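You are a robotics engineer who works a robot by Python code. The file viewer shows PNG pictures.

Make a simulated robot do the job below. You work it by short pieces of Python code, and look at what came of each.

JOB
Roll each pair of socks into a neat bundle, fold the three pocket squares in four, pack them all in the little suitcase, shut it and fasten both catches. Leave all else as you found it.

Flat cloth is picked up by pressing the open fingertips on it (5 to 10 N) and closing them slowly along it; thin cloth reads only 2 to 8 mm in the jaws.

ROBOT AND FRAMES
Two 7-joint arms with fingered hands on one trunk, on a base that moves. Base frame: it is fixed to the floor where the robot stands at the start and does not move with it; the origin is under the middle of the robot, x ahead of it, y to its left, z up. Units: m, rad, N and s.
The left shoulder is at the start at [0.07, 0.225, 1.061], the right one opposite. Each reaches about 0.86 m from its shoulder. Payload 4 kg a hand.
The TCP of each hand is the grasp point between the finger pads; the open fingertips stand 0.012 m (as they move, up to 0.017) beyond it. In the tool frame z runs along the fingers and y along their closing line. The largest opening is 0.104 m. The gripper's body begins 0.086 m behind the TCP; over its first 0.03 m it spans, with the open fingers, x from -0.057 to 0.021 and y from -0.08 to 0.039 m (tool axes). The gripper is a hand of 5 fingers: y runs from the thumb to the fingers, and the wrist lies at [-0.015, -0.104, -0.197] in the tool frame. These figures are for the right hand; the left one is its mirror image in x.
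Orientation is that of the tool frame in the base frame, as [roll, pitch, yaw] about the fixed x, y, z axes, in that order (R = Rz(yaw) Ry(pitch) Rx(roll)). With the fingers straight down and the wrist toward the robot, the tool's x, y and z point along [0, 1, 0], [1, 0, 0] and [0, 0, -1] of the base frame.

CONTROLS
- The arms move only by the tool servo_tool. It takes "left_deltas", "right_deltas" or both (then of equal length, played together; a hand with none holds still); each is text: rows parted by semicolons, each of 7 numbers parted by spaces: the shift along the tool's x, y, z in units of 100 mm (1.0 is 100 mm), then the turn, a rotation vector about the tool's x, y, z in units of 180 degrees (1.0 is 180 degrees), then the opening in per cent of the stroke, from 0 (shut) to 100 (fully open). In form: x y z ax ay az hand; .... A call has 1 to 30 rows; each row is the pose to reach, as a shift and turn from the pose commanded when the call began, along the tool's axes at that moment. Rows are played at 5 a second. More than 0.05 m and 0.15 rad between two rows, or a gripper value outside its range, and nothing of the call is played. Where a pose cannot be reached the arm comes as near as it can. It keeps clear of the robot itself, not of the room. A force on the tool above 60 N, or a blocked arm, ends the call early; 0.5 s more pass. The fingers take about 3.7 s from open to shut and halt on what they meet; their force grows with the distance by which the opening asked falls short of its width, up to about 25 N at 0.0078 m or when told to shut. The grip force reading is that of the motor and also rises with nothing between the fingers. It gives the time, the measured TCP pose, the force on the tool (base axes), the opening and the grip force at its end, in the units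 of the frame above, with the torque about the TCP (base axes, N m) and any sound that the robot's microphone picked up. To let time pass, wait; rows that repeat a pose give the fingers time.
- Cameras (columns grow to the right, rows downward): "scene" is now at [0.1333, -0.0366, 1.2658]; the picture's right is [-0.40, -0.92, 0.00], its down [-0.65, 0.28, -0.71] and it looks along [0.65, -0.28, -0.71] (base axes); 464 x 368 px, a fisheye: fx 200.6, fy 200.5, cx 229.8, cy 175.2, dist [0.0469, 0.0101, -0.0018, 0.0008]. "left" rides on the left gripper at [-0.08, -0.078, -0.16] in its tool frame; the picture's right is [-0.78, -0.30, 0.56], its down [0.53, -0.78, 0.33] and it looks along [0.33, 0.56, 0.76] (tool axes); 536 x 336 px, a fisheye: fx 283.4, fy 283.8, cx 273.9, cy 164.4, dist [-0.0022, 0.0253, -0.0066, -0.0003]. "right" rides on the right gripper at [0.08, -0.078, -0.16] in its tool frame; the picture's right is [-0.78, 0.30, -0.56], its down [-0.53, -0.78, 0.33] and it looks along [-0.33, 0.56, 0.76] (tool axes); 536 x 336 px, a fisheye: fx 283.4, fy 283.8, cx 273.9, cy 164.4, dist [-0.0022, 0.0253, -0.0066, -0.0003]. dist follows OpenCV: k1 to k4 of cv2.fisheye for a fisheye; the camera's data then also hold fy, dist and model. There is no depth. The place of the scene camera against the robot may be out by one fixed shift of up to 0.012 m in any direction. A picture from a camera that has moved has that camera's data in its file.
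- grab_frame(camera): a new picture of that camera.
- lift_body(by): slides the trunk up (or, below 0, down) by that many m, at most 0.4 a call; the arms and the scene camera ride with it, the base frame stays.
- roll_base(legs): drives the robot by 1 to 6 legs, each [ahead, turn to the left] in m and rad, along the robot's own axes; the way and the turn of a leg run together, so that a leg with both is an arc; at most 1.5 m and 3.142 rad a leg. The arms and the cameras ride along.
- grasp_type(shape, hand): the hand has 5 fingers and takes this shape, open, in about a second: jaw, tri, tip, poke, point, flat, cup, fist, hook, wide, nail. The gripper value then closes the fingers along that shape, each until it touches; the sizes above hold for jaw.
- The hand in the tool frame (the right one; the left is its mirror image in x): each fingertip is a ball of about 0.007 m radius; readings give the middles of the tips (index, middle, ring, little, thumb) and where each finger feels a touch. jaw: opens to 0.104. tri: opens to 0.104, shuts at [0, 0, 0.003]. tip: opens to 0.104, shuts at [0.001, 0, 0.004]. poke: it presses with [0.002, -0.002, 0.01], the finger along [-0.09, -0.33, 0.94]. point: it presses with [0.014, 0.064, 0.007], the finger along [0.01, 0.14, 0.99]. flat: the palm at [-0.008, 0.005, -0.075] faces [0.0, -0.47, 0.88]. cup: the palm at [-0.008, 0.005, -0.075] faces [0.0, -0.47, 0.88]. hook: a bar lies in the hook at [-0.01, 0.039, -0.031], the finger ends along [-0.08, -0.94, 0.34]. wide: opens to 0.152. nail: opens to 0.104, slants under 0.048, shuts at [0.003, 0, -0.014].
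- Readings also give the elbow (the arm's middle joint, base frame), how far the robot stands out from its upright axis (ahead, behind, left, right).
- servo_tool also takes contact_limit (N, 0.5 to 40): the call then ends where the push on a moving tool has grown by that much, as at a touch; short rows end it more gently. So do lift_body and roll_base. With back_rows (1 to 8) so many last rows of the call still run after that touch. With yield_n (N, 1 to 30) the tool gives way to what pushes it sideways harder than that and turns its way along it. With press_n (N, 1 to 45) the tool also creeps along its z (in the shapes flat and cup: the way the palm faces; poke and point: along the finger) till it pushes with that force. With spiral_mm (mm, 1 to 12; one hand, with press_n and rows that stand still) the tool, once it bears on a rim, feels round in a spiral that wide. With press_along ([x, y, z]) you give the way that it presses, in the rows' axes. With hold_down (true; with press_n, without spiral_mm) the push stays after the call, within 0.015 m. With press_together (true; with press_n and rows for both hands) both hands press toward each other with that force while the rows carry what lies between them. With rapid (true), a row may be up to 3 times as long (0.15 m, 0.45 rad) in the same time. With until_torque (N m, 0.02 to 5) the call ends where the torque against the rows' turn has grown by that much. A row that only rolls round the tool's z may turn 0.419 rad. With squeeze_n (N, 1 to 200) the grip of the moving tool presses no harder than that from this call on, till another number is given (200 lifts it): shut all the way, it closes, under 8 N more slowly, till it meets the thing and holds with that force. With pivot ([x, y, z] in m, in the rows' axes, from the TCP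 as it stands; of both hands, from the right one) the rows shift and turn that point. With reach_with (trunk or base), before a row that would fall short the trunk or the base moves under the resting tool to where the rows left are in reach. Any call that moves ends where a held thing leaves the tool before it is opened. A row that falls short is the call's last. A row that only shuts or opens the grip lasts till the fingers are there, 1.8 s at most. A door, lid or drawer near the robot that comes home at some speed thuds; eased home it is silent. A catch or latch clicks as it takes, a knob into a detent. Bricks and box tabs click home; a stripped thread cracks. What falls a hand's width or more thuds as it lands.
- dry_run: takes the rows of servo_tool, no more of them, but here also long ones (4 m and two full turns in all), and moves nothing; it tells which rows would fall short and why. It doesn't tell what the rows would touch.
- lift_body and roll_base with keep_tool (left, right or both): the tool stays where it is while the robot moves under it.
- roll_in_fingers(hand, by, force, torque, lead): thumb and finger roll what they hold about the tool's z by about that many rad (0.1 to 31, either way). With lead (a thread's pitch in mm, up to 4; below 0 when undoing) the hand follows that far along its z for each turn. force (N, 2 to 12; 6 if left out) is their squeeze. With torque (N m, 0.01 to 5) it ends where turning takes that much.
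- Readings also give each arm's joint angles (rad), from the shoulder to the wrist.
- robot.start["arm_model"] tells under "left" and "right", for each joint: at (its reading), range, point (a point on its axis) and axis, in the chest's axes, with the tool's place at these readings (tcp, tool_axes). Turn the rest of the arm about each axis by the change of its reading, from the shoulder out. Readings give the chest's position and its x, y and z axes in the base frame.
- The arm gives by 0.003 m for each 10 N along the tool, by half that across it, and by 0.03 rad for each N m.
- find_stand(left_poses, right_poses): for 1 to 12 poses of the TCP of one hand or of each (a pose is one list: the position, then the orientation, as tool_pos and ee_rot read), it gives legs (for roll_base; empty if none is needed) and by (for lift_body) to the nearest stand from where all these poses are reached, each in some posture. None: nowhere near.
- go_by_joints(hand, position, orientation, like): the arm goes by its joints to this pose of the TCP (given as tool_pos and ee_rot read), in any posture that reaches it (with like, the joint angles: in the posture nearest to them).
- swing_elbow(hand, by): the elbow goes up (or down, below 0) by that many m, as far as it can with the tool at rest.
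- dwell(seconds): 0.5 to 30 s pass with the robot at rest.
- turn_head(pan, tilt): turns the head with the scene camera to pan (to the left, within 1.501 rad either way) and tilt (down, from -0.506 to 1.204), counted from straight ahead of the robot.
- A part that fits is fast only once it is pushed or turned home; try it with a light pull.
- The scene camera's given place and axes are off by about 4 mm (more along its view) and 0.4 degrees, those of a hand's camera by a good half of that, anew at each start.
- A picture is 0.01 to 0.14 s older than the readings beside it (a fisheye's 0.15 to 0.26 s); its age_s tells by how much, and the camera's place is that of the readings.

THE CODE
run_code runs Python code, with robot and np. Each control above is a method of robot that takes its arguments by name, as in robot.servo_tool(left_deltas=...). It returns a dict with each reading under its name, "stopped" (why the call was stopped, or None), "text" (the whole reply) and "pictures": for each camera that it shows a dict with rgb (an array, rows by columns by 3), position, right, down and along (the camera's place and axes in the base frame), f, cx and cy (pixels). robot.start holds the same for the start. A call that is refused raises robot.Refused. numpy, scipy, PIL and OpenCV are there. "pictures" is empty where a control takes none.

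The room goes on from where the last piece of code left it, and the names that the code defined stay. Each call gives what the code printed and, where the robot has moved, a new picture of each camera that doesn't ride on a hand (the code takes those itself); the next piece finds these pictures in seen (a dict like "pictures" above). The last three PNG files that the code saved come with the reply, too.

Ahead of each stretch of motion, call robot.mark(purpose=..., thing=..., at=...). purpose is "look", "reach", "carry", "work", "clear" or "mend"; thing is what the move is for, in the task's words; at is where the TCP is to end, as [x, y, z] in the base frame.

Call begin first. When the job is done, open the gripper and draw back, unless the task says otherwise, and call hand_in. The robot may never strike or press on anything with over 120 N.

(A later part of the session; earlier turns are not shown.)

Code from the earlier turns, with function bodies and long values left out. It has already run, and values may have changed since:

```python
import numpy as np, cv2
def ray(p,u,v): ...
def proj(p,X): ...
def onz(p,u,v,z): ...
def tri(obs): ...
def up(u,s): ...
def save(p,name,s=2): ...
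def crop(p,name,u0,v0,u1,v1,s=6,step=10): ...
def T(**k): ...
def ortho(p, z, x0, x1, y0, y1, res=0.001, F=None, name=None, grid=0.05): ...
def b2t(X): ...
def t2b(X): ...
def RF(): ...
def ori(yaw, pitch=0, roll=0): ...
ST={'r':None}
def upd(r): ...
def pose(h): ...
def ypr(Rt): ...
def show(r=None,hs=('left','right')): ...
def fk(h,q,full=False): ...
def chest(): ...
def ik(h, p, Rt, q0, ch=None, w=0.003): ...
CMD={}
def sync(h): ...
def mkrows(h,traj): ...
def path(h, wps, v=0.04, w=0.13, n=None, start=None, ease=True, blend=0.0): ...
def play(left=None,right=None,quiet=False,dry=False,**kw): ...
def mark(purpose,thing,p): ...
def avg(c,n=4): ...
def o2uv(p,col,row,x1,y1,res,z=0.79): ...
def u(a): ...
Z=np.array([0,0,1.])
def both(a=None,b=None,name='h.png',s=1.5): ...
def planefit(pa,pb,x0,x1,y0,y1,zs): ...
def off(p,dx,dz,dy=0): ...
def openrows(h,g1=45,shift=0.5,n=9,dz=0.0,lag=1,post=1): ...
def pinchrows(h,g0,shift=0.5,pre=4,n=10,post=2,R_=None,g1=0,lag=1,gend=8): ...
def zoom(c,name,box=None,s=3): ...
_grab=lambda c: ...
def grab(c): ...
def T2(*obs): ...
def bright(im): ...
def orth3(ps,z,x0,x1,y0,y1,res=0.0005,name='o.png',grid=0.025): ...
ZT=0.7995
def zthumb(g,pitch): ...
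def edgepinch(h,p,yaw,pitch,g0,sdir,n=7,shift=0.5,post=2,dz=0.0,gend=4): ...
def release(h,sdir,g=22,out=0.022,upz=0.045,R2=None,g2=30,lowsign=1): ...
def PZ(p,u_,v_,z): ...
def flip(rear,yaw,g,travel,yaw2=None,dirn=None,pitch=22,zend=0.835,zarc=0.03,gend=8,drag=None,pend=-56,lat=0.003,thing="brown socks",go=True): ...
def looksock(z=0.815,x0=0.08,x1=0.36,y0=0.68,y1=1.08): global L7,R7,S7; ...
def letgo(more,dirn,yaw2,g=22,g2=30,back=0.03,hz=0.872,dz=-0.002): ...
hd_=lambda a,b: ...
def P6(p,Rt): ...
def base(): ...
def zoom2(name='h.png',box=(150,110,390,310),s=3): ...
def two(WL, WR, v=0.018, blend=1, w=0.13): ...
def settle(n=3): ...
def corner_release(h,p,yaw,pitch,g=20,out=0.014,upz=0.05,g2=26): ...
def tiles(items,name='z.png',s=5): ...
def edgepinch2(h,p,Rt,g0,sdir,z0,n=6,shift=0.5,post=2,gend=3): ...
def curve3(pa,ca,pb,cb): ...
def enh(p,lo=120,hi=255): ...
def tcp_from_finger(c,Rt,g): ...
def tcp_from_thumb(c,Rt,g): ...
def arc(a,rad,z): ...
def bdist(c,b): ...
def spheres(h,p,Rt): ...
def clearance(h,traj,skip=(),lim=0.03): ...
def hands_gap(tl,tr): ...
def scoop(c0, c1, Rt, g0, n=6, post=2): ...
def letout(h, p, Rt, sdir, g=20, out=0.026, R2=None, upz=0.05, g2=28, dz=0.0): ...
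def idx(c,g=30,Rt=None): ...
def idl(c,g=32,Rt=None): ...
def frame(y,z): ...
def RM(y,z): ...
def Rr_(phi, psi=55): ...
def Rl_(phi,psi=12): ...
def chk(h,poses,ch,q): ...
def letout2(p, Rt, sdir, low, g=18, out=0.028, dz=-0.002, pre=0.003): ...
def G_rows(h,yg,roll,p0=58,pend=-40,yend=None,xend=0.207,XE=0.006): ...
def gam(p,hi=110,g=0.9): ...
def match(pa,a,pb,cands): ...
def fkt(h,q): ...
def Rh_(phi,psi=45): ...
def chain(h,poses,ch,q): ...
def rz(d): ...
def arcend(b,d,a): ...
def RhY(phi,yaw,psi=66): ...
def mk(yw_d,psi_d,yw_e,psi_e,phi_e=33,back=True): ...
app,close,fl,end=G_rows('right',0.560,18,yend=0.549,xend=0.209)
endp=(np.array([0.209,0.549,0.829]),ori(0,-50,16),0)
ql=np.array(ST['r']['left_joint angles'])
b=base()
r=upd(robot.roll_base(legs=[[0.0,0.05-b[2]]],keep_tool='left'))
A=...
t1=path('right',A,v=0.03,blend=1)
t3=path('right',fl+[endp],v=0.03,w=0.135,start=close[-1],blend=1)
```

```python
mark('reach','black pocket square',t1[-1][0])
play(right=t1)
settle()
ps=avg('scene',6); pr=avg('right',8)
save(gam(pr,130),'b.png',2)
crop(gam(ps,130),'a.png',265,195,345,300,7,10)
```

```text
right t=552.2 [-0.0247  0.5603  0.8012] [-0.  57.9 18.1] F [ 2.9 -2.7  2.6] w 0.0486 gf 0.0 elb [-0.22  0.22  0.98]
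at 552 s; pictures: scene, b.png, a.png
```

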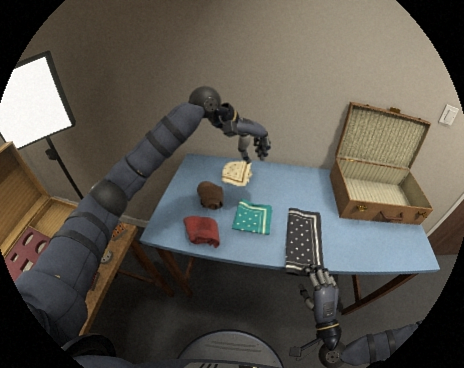

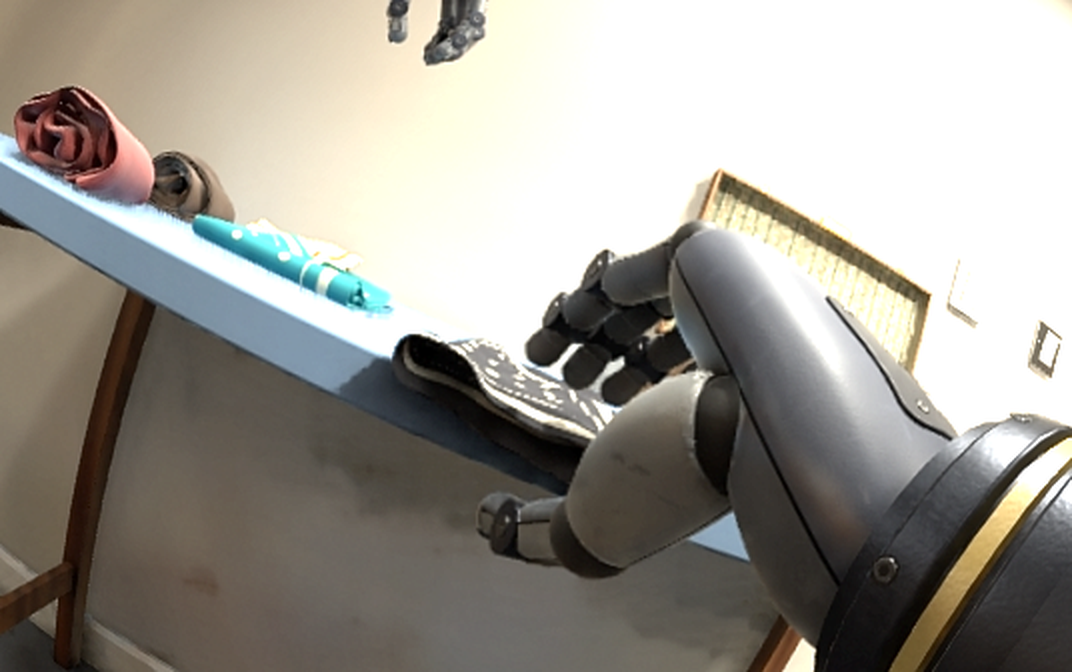

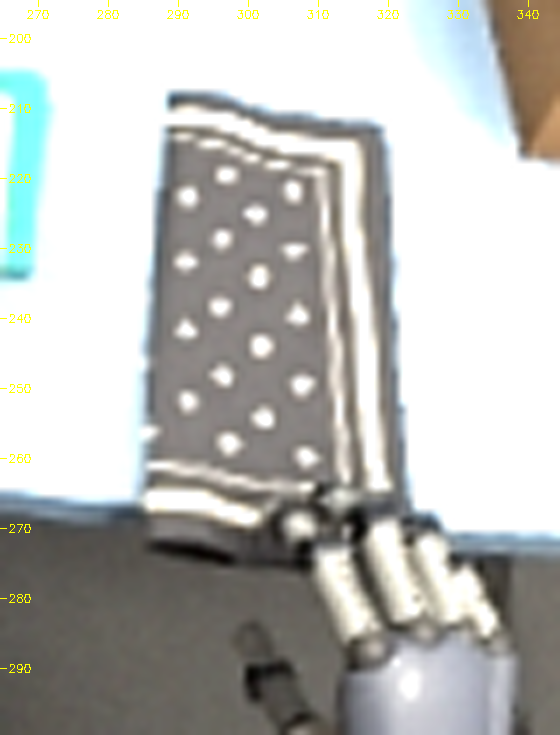

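```python
pr=avg('right',12)
crop(gam(pr,80),'c.png',160,150,330,290,6,10)
o=b2t(pr['position']); print(o)
def atx(p,uv,xx):
    o=b2t(p['position']); X=PZ0(p,*uv); t=(xx-o[0])/(X[0]-o[0]); return o+(X-o)*t
def PZ0(p,a,b_):
    r_=ray(p,a,b_); dvec=np.array(r_[1]) if isinstance(r_,tuple) else np.array(r_)
    return b2t(np.array(p['position'])+0.3*dvec)
for uv in ((240,214),(265,232),(280,240),(250,207),(275,218)):
    print(uv,[atx(pr,uv,xx).round(3) for xx in (-0.012,0.0)])
```

```text
[-0.21484086  0.58702656  0.8294    ]
(240, 214) [array([-0.012,  0.578,  0.793]), array([0.   , 0.577, 0.791])]
(265, 232) [array([-0.012,  0.556,  0.788]), array([0.   , 0.554, 0.786])]
(280, 240) [array([-0.012,  0.543,  0.787]), array([0.   , 0.541, 0.784])]
(250, 207) [array([-0.012,  0.573,  0.801]), array([0.   , 0.573, 0.799])]
(275, 218) [array([-0.012,  0.554,  0.801]), array([0.   , 0.552, 0.799])]
at 552 s; pictures: c.png
```

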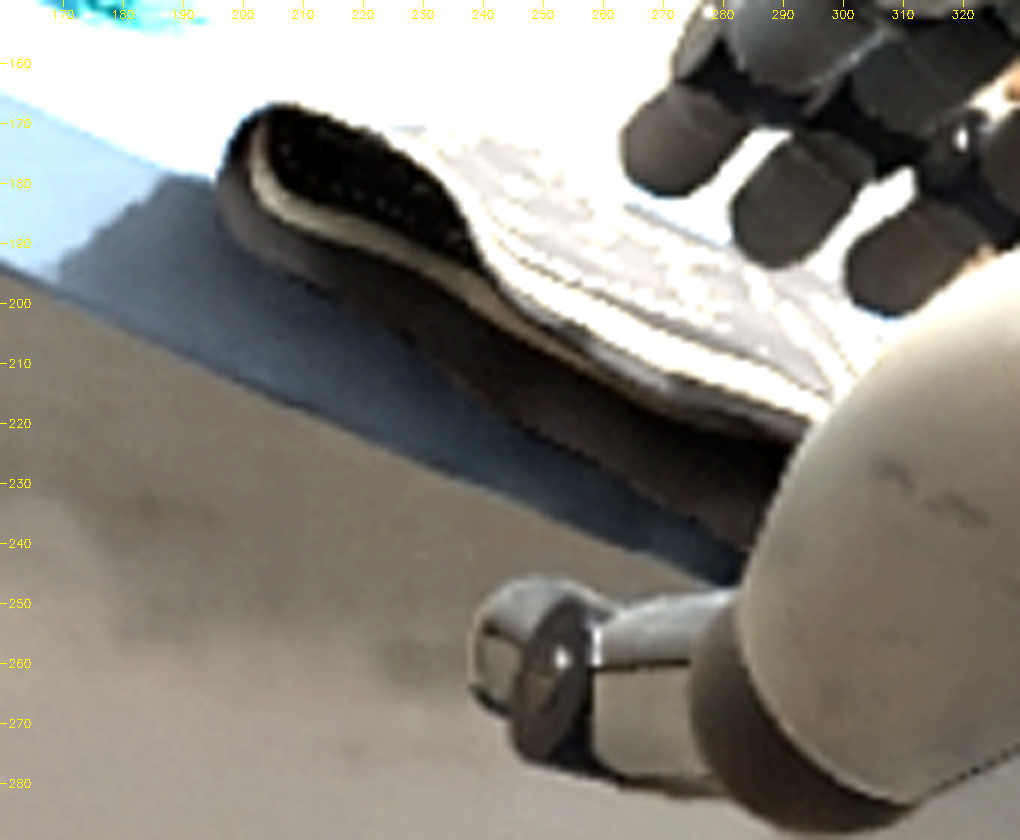

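```python
Rc=app[1][1]
th=[(-0.022,0.7725,48),(-0.0035,0.7725,48),(-0.003,0.7790,44),(-0.0055,0.785,39),(-0.0075,0.791,34),(-0.007,0.797,29),(-0.004,0.8015,23),(-0.002,0.805,17),(-0.0015,0.8065,11),(-0.0015,0.8065,5),(-0.0015,0.8055,0),(-0.0015,0.8055,0),(-0.0015,0.8055,0)]
tcl=[(tcp_from_thumb(np.array([x,0.560,z]),Rc,g),Rc,g) for x,z,g in th]
print(tcl[1][0],app[2][0],tcl[-1][0],close[-1][0])
mark('reach','black pocket square',tcl[-1][0])
play(right=tcl,squeeze_n=12)
settle()
ps=avg('scene',6); pr=avg('right',8)
crop(gam(pr,100),'b.png',170,140,340,280,6,10)
crop(gam(ps,130),'a.png',265,195,345,300,7,10)
```

```text
[0.01154651 0.55907295 0.80196361] [0.01004651 0.55907295 0.80046361] [3.19729110e-04 5.59072949e-01 8.13796334e-01] [-0.00157804  0.55907295  0.81206027]
right t=556.1 [-4.000e-04  5.600e-01  8.134e-01] [-0.  57.9 18.1] F [ 4.1 -3.2  3.1] w 0.0059 gf 0.0 elb [-0.22  0.22  0.99]
at 556 s; pictures: scene, b.png, a.png
```

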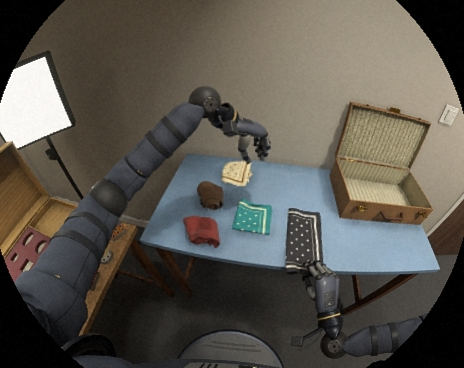

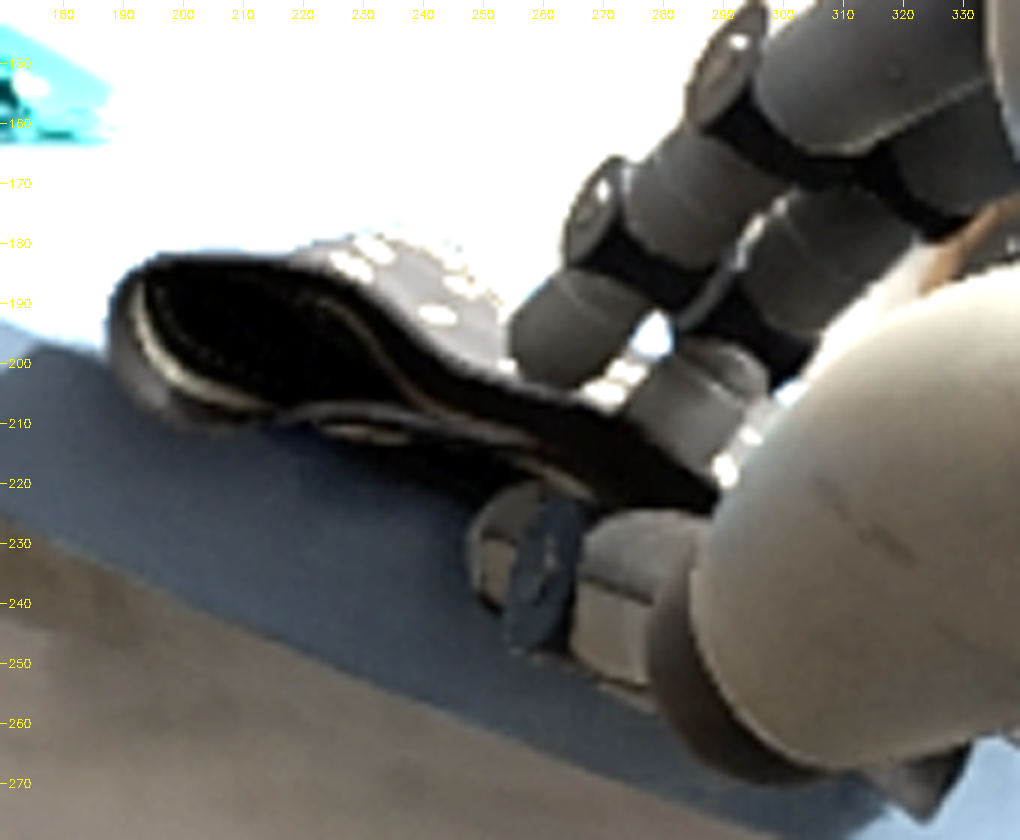

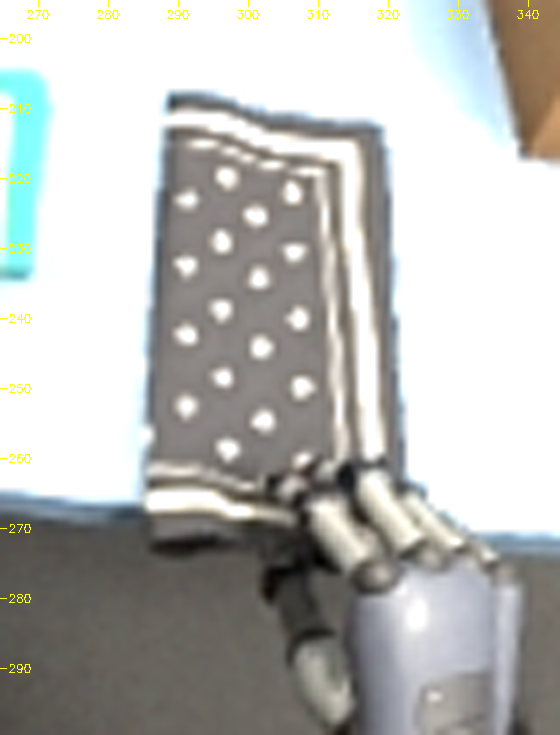

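```python
play(right=[tcl[-1]]*2,squeeze_n=12)
pr=avg('right',6)
crop(gam(pr,100),'b.png',170,140,340,280,6,10)
print(ST['r']['right_fingertips'],ST['r'].get('right_touch'))
```

```text
right t=557.0 [-2.000e-04  5.599e-01  8.135e-01] [-0.  57.9 18.1] F [ 4.1 -3.3  3.2] w 0.0029 gf 11.9 elb [-0.22  0.22  0.99]
[[0.0054, 0.0089, 0.0034], [-0.0114, 0.0041, 0.0042], [-0.0264, 0.0025, 0.0], [-0.0424, 0.0039, -0.0111], [0.0009, -0.0066, 0.0026]] None
at 557 s; pictures: scene, b.png
```

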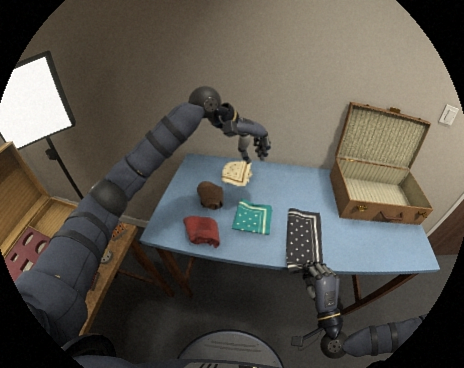

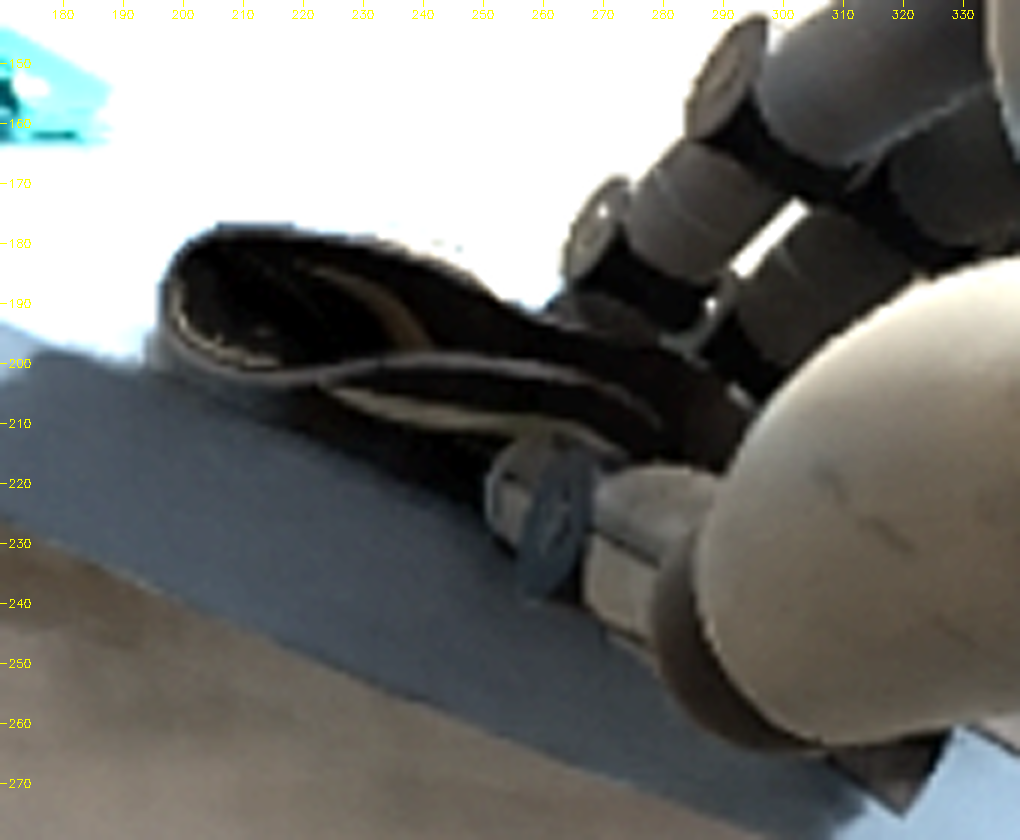

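```python
endp=(np.array([0.211,0.548,0.829]),ori(-3,-50,16),0)
t3=path('right',fl+[endp],v=0.025,w=0.125,blend=1)
d=play(right=t3,dry=True)
if 'every row is in reach' in d['text']:
    mark('work','black pocket square',endp[0])
    play(right=t3)
    settle()
    ps=avg('scene',6); pr=avg('right',8); pl=avg('left',6)
    both(gam(pl,160),gam(pr,160))
    crop(gam(ps,130),'a.png',265,180,345,270,7,10)
```

```text
every row is in reach
right fingertips at the last pose, as now bent (base frame): [[0.695, 0.274, 0.821], [0.682, 0.263, 0.821], [0.674, 0.249, 0.822], [0.673, 0.23, 0.826], [0.683, 0.275, 0.833]]
right t=560.8 [0.2107 0.5488 0.8288] [ -2.9 -50.1  15.9] F [ 0.2 -1.   1. ] w 0.0015 gf 12.3 elb [-0.01  0.38  1.08]
at 561 s; pictures: scene, h.png, a.png
```

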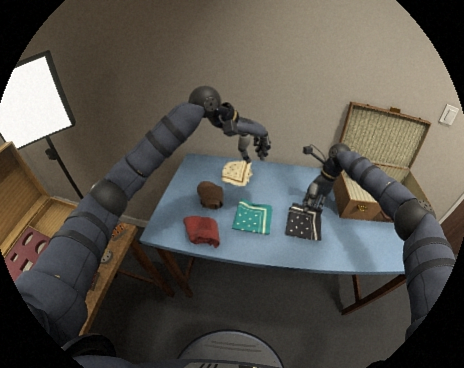

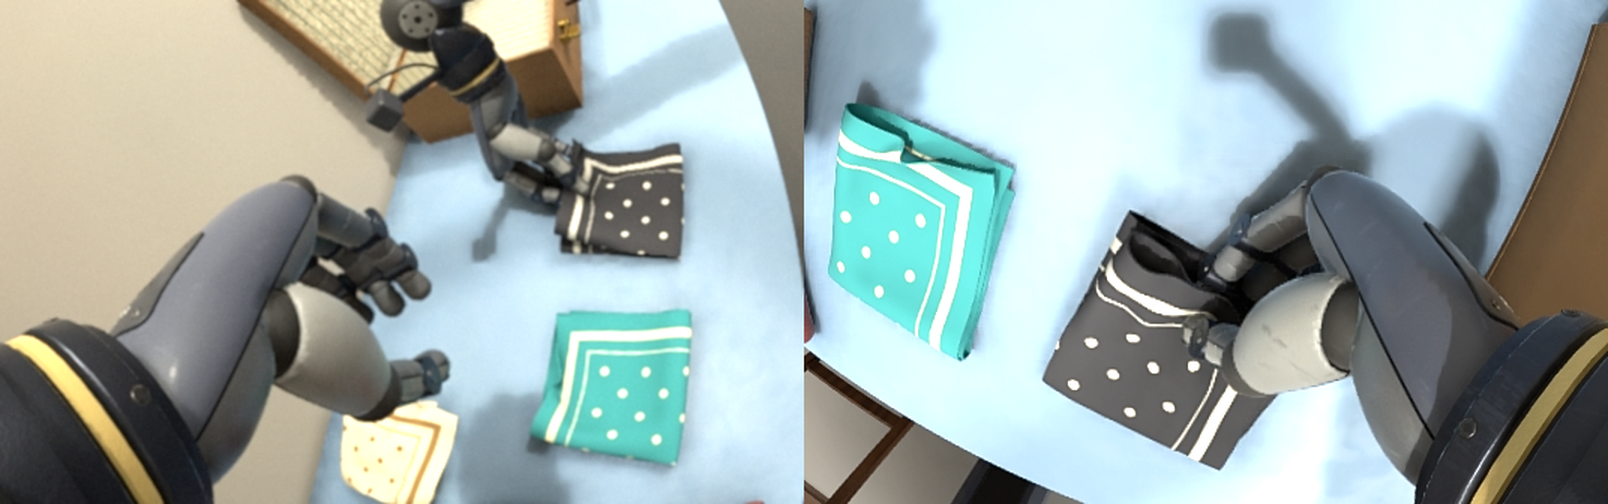

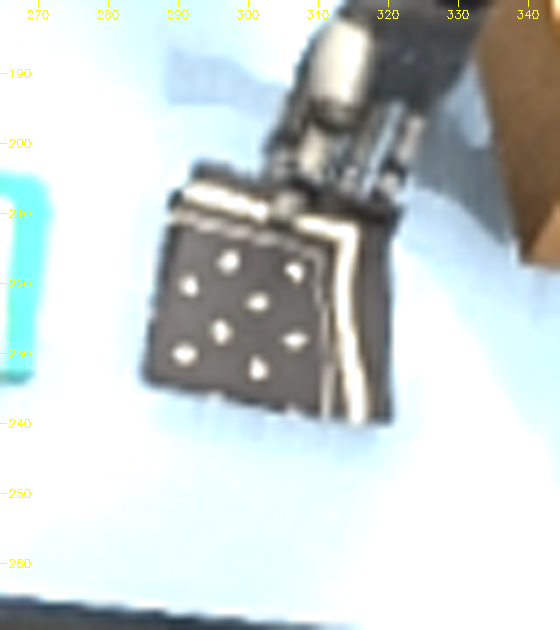

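```python
lo=letout2(endp[0],endp[1],0,'finger',g=20,out=0.032)
for a in lo: print(a[0].round(4),a[2])
p2,R2,_=lo[-1]
up_=path('right',[(p2+[0.0,0,0.05],ori(0,-38,14),24),(np.array([0.15,0.55,0.92]),ori(0,-5,10),32),(np.array([0.075,0.555,0.875]),ori(0,28,8),38)],v=0.03,start=lo[-1],blend=1)
tr=lo+up_
clearance('right',tr)
d=play(right=tr,dry=True)
if 'every row is in reach' in d['text']:
    mark('clear','black pocket square',tr[-1][0])
    play(right=tr)
    print(ST['r']['right_joint angles'])
    settle()
    ps=avg('scene',6); pr=avg('right',8); pl=avg('left',6)
    both(gam(pl,160),gam(pr,160))
    orth3([gam(pl,160),gam(pr,160),gam(ps,160)],0.81,0.05,0.30,0.45,0.67,res=0.0005)
```

```text
[0.213  0.5481 0.8282] 9.0
[0.2125 0.5481 0.8294] 12.0
[0.212  0.5482 0.8318] 18.0
[0.2143 0.5483 0.835 ] 20
[0.2233 0.5483 0.835 ] 20
[0.2393 0.5483 0.835 ] 20
right clear {}
every row is in reach
right fingertips at the last pose, as now bent (base frame): [[0.574, 0.328, 0.877], [0.565, 0.313, 0.872], [0.556, 0.299, 0.872], [0.548, 0.284, 0.882], [0.56, 0.327, 0.871]]
right t=564.9 [0.0738 0.5555 0.8746] [-0.1 27.8  8. ] F [ 1.9 -0.8  2. ] w 0.0386 gf 0.1 elb [-0.16  0.22  1.07]
[1.117, 1.131, -1.747, 2.468, -0.192, -1.29, 1.799]
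at 565 s; pictures: scene, h.png, o.png
```

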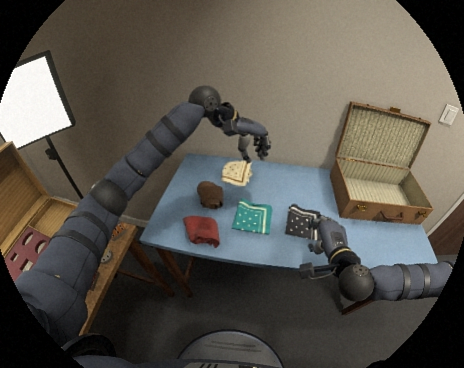

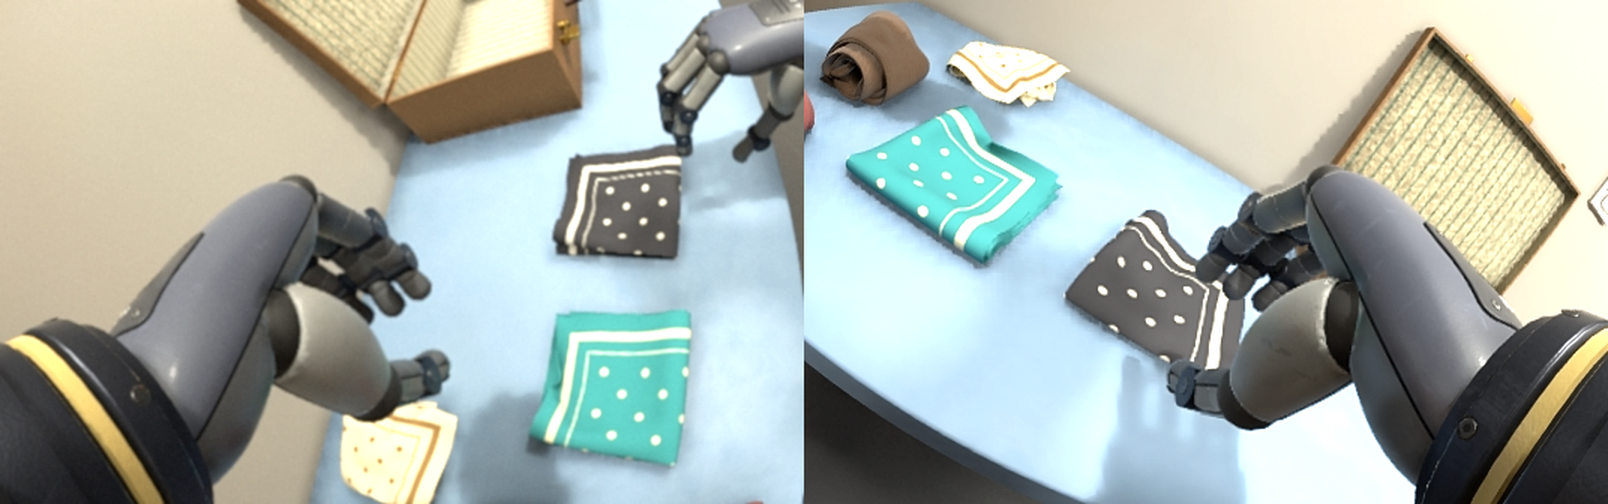

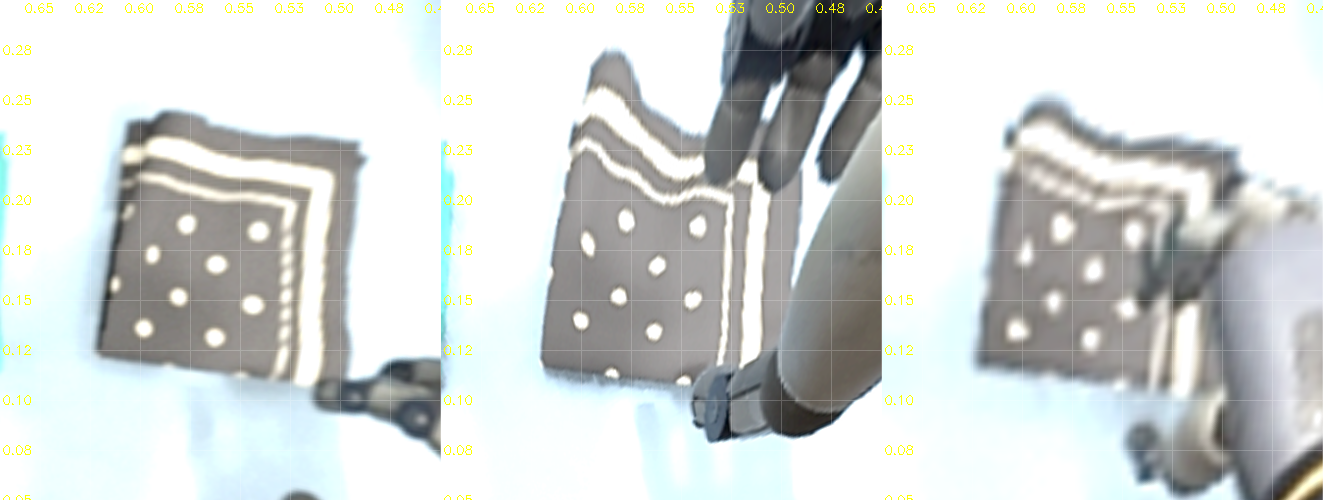

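```python
crop(enh(pl,60,255),'a.png',215,255,325,336,9,10)
crop(enh(pr,60,255),'b.png',85,15,190,85,9,10)
ps=avg('scene',10)
crop(enh(ps,60,255),'c.png',215,150,260,195,18,5)
```

```text
at 565 s; pictures: a.png, b.png, c.png
```

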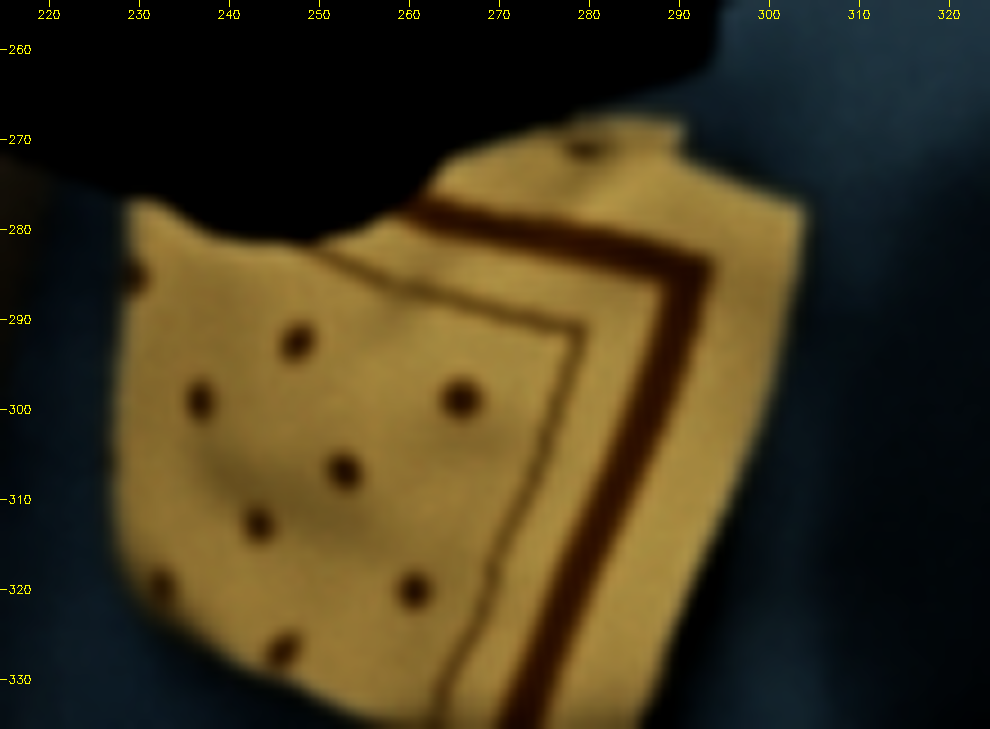

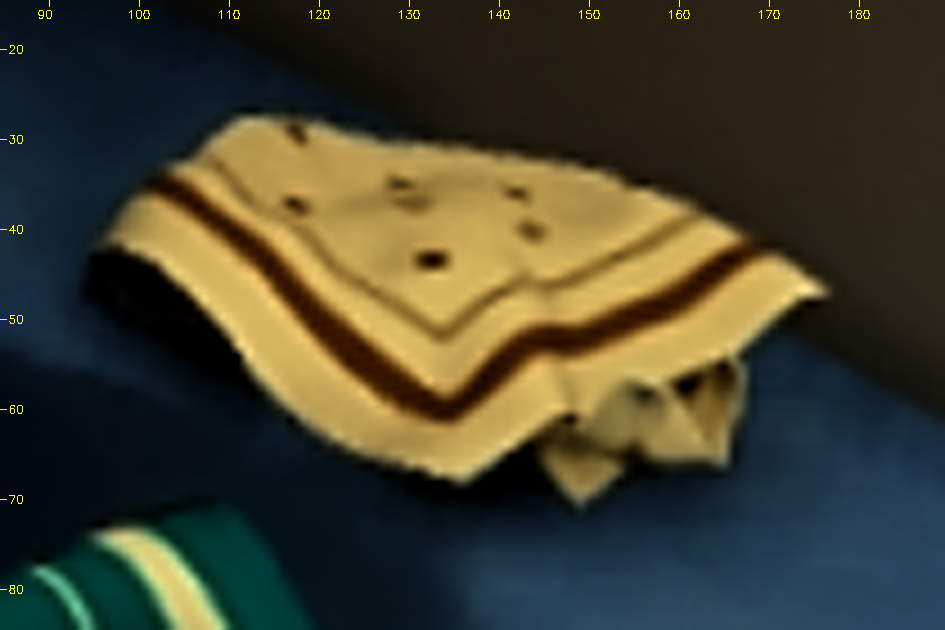

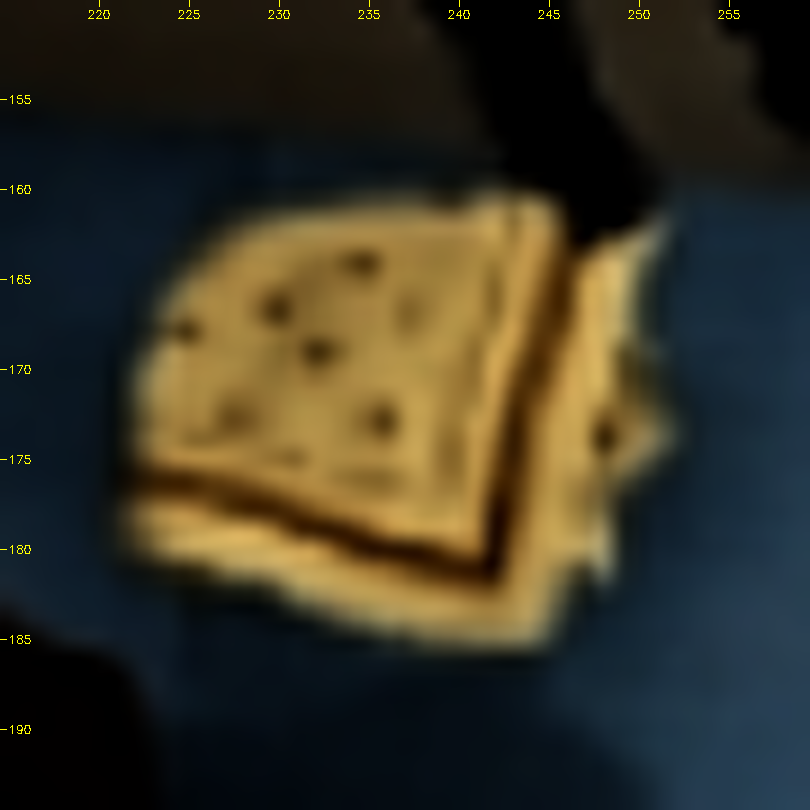

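```python
orth3([gam(ps,200),gam(pl,200)],0.90,0.14,0.52,-0.04,0.46,res=0.0007)
crop(gam(ps,200),'a.png',320,90,445,235,7,10)
```

```text
at 565 s; pictures: o.png, a.png
```

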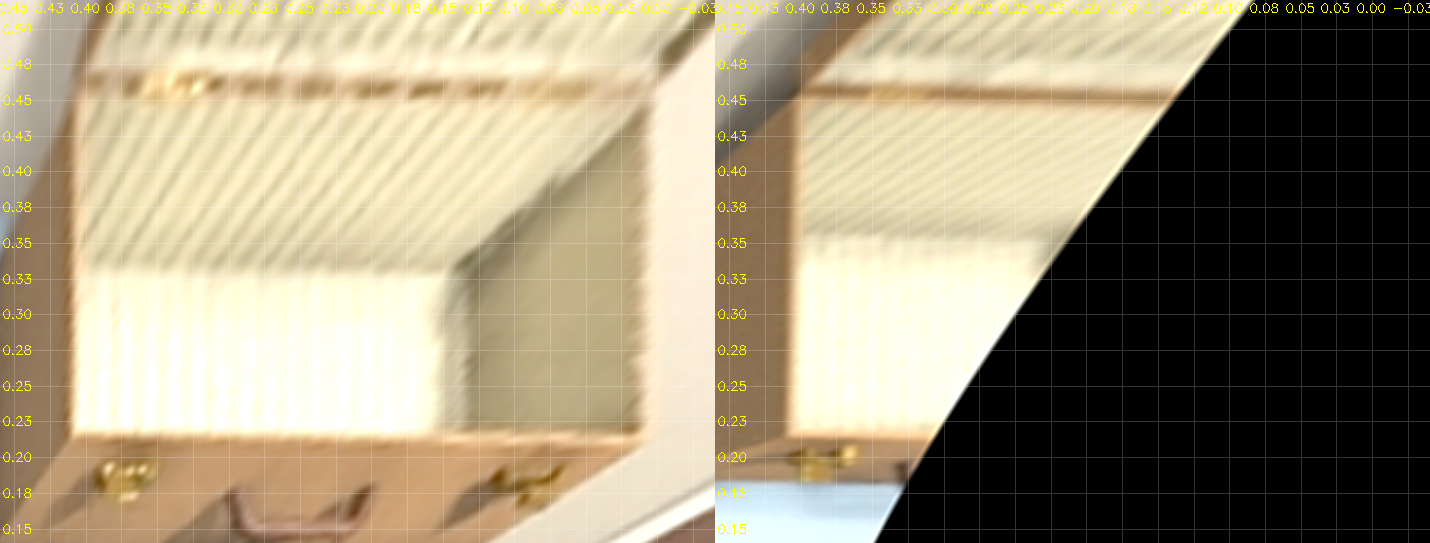

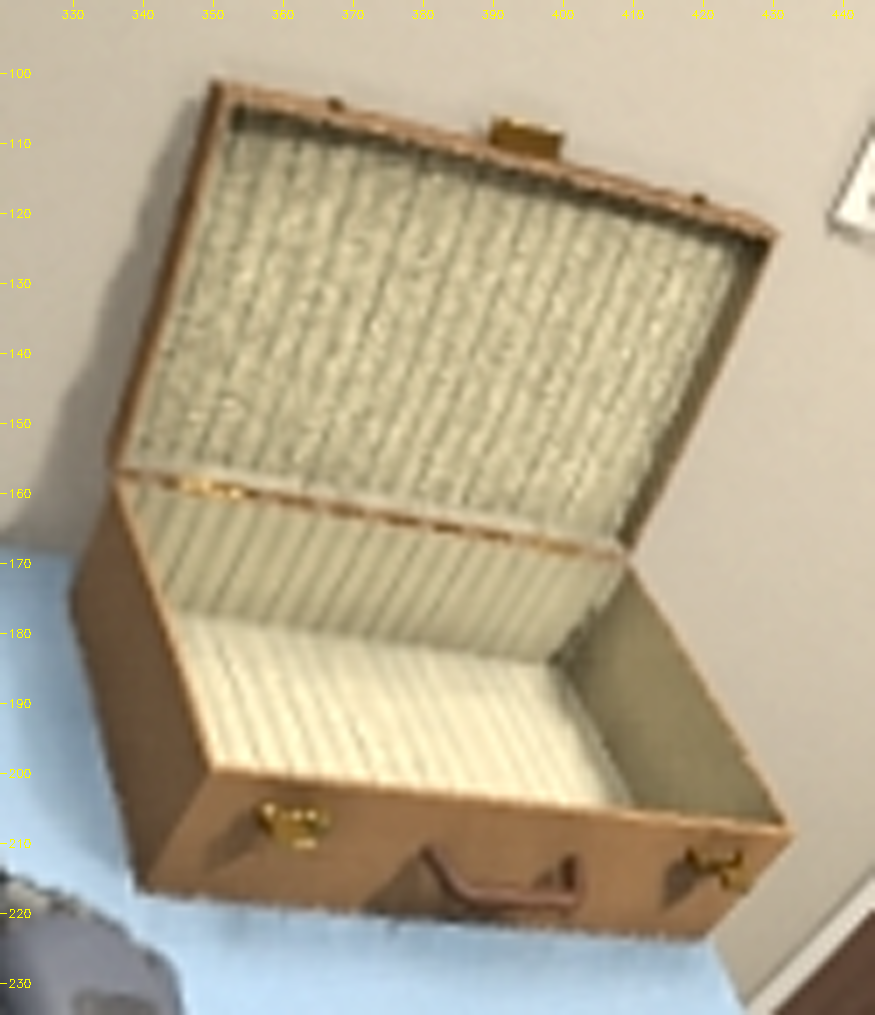

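```python
crop(gam(pl,200),'b.png',230,0,410,110,6,10)
T2((ps,350,199.3),(pl,366.5,33.5))
T2((ps,339,217),(pl,388,70))
T2((ps,336,157.5),(pl,253.5,73))
T2((ps,329.5,175),(pl,279,95))
for z_ in (0.90,0.905,0.91): PZ(ps,432.5,208.5,z_)
PZ(ps,420.5,224,ZT); PZ(ps,339,217,ZT); PZ(pl,388,70,ZT); PZ(pl,279,95,ZT)
```

```text
[0.2191 0.4068 0.8965] [0.0004 0.0004]
[0.2117 0.4138 0.8094] [0.0016 0.0016]
[0.4742 0.3981 0.8896] [0.0004 0.0004]
[0.4616 0.4022 0.8051] [0.005 0.005]
[0.2113 0.0125 0.9   ]
[0.2062 0.0204 0.905 ]
[0.2012 0.0283 0.91  ]
[ 2.126e-01 -6.000e-04  7.995e-01]
[0.2184 0.4095 0.7995]
[0.2159 0.4013 0.7995]
[0.474  0.3904 0.7995]
at 565 s; pictures: b.png
```

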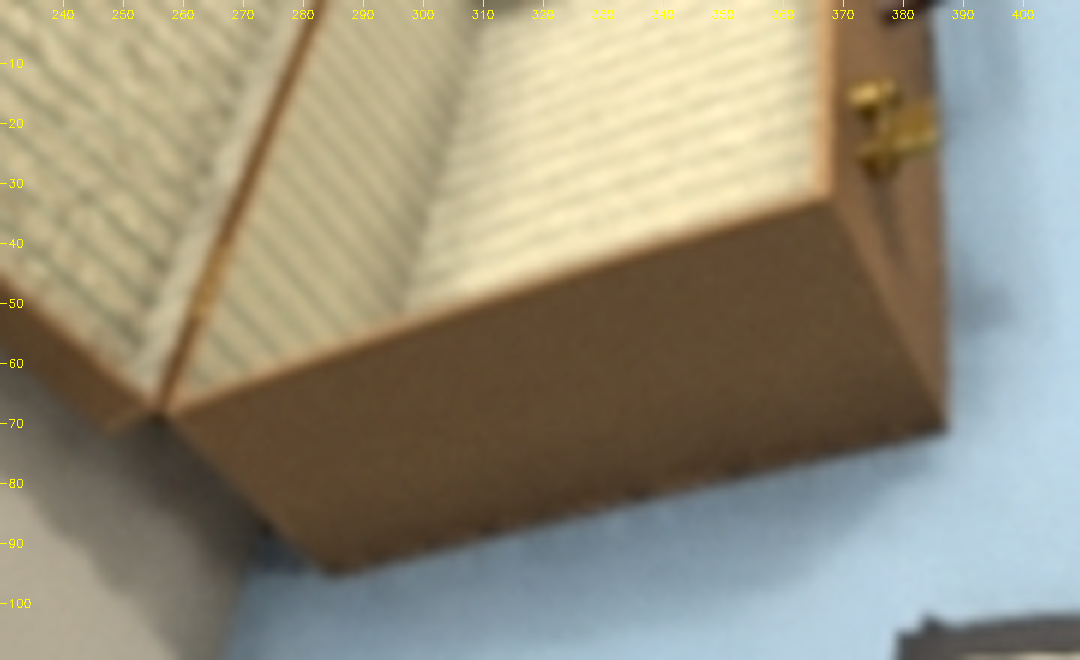

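```python
PS={'greenS':(np.array([0.115,0.733,0.82]),ori(0,36,8),[0.6,0.7,-1.5,2.2,-0.8,-1.2,2.0]),
 'lay1f':(np.array([0.285,0.135,0.832]),ori(90,-42,-5),[1.2,0.5,-1.0,1.0,1.5,-1.2,-1.0]),
 'lay1b':(np.array([0.395,0.135,0.832]),ori(90,-42,-15),[1.2,0.5,-1.0,1.0,1.5,-1.2,-1.0]),
 'lay2':(np.array([0.34,0.27,0.832]),ori(90,-42,-10),[1.2,0.5,-1.0,1.0,1.5,-1.2,-1.0]),
 'creamF':(np.array([0.39,0.875,0.82]),ori(85,-45,-10),[1.2,0.3,-1.0,1.0,1.5,-1.2,0.0]),
 'red':(np.array([0.09,0.89,0.825]),ori(90,0,0),[1.2,0.3,-1.0,1.5,1.5,-1.2,0.0]),
 'brown':(np.array([0.24,0.90,0.825]),ori(90,0,0),[1.2,0.3,-1.0,1.5,1.5,-1.2,0.0]),
 'sockB':(np.array([0.39,0.325,0.835]),ori(0,0,0),[1.2,0.5,-1.0,1.0,1.5,-1.2,0.5])}
for bx,by in ((-0.31,0.62),(-0.28,0.60),(-0.33,0.60)):
    for hd in (0,20,40,55):
        s=''
        for k,(p_,R_,q_) in PS.items():
            q,e1,e2,el=ik('right',p_,R_,np.array(q_),(bx,by,np.radians(hd),1.14))
            s+=f"{k}:{'ok' if e1<0.001 else 'X'}({q[3]:.1f},{q[1]:.1f}) "
        print(bx,by,hd,s)
```

```text
-0.31 0.62 0 greenS:ok(1.9,0.1) lay1f:ok(1.1,0.9) lay1b:ok(0.3,0.5) lay2:ok(1.1,0.6) creamF:X(0.6,-0.4) red:ok(1.3,-0.2) brown:X(0.6,-0.4) sockB:ok(1.2,0.7) 
-0.31 0.62 20 greenS:ok(2.1,0.3) lay1f:ok(1.4,1.5) lay1b:ok(0.9,1.2) lay2:ok(1.4,1.2) creamF:X(0.1,-0.3) red:ok(1.7,0.2) brown:ok(1.1,0.1) sockB:ok(1.6,1.3) 
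-0.31 0.62 40 greenS:ok(2.3,0.6) lay1f:ok(1.4,2.0) lay1b:ok(1.1,1.8) lay2:ok(1.6,1.8) creamF:X(0.1,0.0) red:ok(2.0,0.7) brown:ok(1.5,0.7) sockB:ok(1.7,1.9) 
-0.31 0.62 55 greenS:ok(2.4,0.7) lay1f:ok(1.4,2.3) lay1b:ok(1.0,2.1) lay2:ok(1.6,2.2) creamF:ok(0.7,0.6) red:ok(2.2,1.0) brown:ok(1.8,1.1) sockB:ok(1.7,2.1) 
-0.28 0.6 0 greenS:ok(1.9,0.0) lay1f:ok(1.3,1.0) lay1b:ok(0.8,0.7) lay2:ok(1.3,0.7) creamF:X(0.6,-0.4) red:ok(1.3,-0.3) brown:X(0.7,-0.4) sockB:ok(1.4,0.8) 
-0.28 0.6 20 greenS:ok(2.1,0.2) lay1f:ok(1.6,1.6) lay1b:ok(1.2,1.3) lay2:ok(1.6,1.3) creamF:X(0.1,-0.4) red:ok(1.7,0.2) brown:ok(1.1,0.1) sockB:ok(1.7,1.4) 
-0.28 0.6 40 greenS:ok(2.2,0.4) lay1f:ok(1.6,2.1) lay1b:ok(1.3,1.9) lay2:ok(1.8,1.9) creamF:X(0.1,-0.0) red:ok(2.0,0.6) brown:ok(1.6,0.6) sockB:ok(1.9,1.9) 
-0.28 0.6 55 greenS:ok(2.4,0.5) lay1f:ok(1.5,2.4) lay1b:ok(1.2,2.2) lay2:ok(1.8,2.2) creamF:ok(0.8,0.6) red:ok(2.2,0.9) brown:ok(1.8,1.1) sockB:ok(1.8,2.3) 
-0.33 0.6 0 greenS:ok(1.8,0.0) lay1f:ok(1.0,0.8) lay1b:X(0.1,0.4) lay2:ok(0.9,0.5) creamF:X(0.6,-0.4) red:ok(1.1,-0.3) brown:X(0.6,-0.4) sockB:ok(1.1,0.6) 
-0.33 0.6 20 greenS:ok(2.0,0.3) lay1f:ok(1.3,1.4) lay1b:ok(0.9,1.1) lay2:ok(1.4,1.1) creamF:X(0.1,-0.3) red:ok(1.5,0.2) brown:ok(0.9,0.0) sockB:ok(1.5,1.2) 
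-0.33 0.6 40 greenS:ok(2.2,0.6) lay1f:ok(1.4,1.9) lay1b:ok(1.0,1.7) lay2:ok(1.6,1.7) creamF:X(0.1,0.0) red:ok(1.9,0.6) brown:ok(1.4,0.6) sockB:ok(1.7,1.8) 
-0.33 0.6 55 greenS:ok(2.4,0.7) lay1f:ok(1.4,2.3) lay1b:ok(1.0,2.0) lay2:ok(1.6,2.1) creamF:X(0.2,0.3) red:ok(2.1,1.0) brown:ok(1.6,1.0) sockB:ok(1.7,2.1)
at 565 s; pictures: none, as the robot has not moved
```

```python
def fs(keys):
    r=robot.find_stand(right_poses=[list(map(float,P6(PS[k][0],PS[k][1]))) for k in keys])
    print(keys, {k:v for k,v in r.items() if k not in('pictures','text')}); 
    if r.get('legs') is not None:
        x,y,h=base()
        for d_,a_ in r['legs']:
            if abs(a_)>1e-6 and abs(d_)>1e-6:
                x+=d_/a_*(np.sin(h+a_)-np.sin(h)); y-=d_/a_*(np.cos(h+a_)-np.cos(h))
            else: x+=d_*np.cos(h); y+=d_*np.sin(h)
            h+=a_
        print('   ->',round(x,3),round(y,3),round(np.degrees(h)))
fs(['greenS','lay1f','lay1b'])
fs(['greenS','lay1f','lay1b','lay2','red','brown','sockB'])
fs(['greenS','lay1f','lay1b','lay2','red','brown','sockB','creamF'])
```

```text
['greenS', 'lay1f', 'lay1b'] {'stopped': None, 'legs': [[0.0, -0.321], [0.2372, 0.0], [0.0, 0.321]], 'by': 0.0}
   -> -0.167 0.656 3
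['greenS', 'lay1f', 'lay1b', 'lay2', 'red', 'brown', 'sockB'] {'stopped': None, 'legs': [[0.0, -0.321], [0.2372, 0.0], [0.0, 0.321]], 'by': 0.0}
   -> -0.167 0.656 3
['greenS', 'lay1f', 'lay1b', 'lay2', 'red', 'brown', 'sockB', 'creamF'] {'stopped': None, 'legs': [[0.3, 0.0], [0.0, 0.262]], 'by': 0.0}
   -> -0.096 0.734 18
at 565 s; pictures: scene
```

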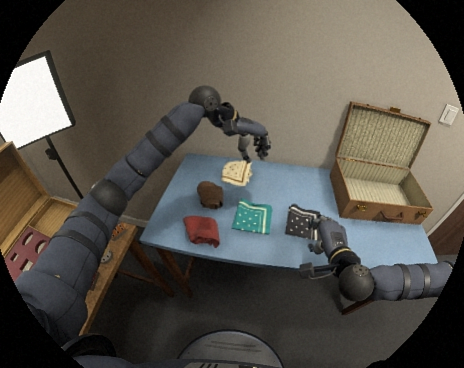

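```python
def crease_rows(N,yaw,pitch=31,roll=4,zt=0.8086,bite=0.009):
    Rt=ori(yaw,pitch,roll); N=np.array([N[0],N[1],0.]); d=u(yaw)
    st=[(-0.020,0.030,34),(-0.013,0.010,31),(-0.009,0.0,27),(-0.007,0,22),(-0.006,0,18),(-0.004,0,14),(-0.001,0,10),(bite-0.006,0,6),(bite-0.003,0,2),(bite,0,0),(bite,0,0),(bite,0.0005,0),(bite,0.001,0)]
    rows=[];gp_=36
    for s,dz,g in st:
        ge=0.5*(g+gp_); gp_=g
        rows.append((tcp_from_thumb(N+d*s+Z*(zt+dz),Rt,ge),Rt,g))
    return rows
tr=crease_rows((0.112,0.558),-6)
for a in tr: print(a[0].round(4),a[2])
print(np.linalg.norm(tr[0][0]-CMD['right'][0]),(tr[0][1]*CMD['right'][1].inv()).magnitude())
d=play(right=tr,dry=True)
if 'every row is in reach' in d['text']:
    mark('reach','black pocket square',tr[-1][0])
    play(right=tr,squeeze_n=10)
    settle()
    ps=avg('scene',6); pr=avg('right',8); pl=avg('left',6)
    crop(gam(pr,130),'b.png',150,110,370,280,5,10)
    crop(gam(pl,130),'a.png',350,80,510,190,6,10)
```

```text
[0.1129 0.5577 0.8547] 34
[0.1187 0.5571 0.834 ] 31
[0.1212 0.5568 0.8231] 27
[0.1212 0.5568 0.8218] 22
[0.1202 0.5569 0.8206] 18
[0.1204 0.5569 0.8196] 14
[0.1216 0.5568 0.8185] 10
[0.1238 0.5565 0.8174] 6
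[0.125  0.5564 0.8164] 2
[0.1267 0.5562 0.8156] 0
[0.1262 0.5563 0.8153] 0
[0.1262 0.5563 0.8158] 0
[0.1262 0.5563 0.8163] 0
0.04308866042127777 0.16054758802897126
every row is in reach
right fingertips at the last pose, as now bent (base frame): [[0.637, 0.303, 0.827], [0.63, 0.287, 0.826], [0.621, 0.273, 0.828], [0.61, 0.26, 0.839], [0.592, 0.317, 0.8]]
Traceback (most recent call last):
  File "code247", line 15, in <module>
    play(right=tr,squeeze_n=10)
    ~~~~^^^^^^^^^^^^^^^^^^^^^^^
Refused: row 1 steps farther than a row can; nothing moved
at 565 s; pictures: scene
```

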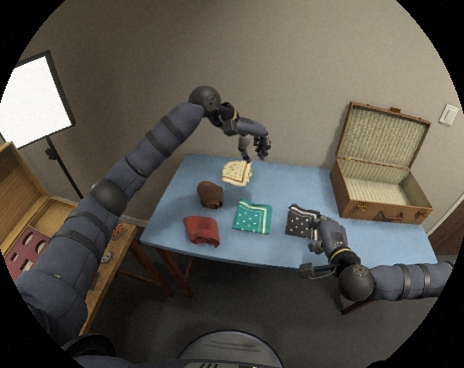

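```python
tr=path('right',[tr[0]],n=3)[:-1]+tr
mark('reach','black pocket square',tr[-1][0])
play(right=tr,squeeze_n=10)
settle()
ps=avg('scene',6); pr=avg('right',8); pl=avg('left',6)
crop(gam(pr,130),'b.png',150,110,370,280,5,10)
crop(gam(pl,130),'a.png',350,80,510,190,6,10)
print(ST['r']['right_fingertips'])
```

```text
right t=568.3 [0.126  0.5571 0.8163] [-6.2 31.1  4.1] F [-0.4 -1.   1.7] w 0.0036 gf 9.9 elb [-0.11  0.26  1.03]
[[0.0066, 0.007, 0.0035], [-0.0112, 0.0064, 0.0016], [-0.0283, 0.0026, -0.0002], [-0.0426, 0.0052, -0.0122], [0.0004, -0.0023, -0.001]]
at 568 s; pictures: scene, b.png, a.png
```

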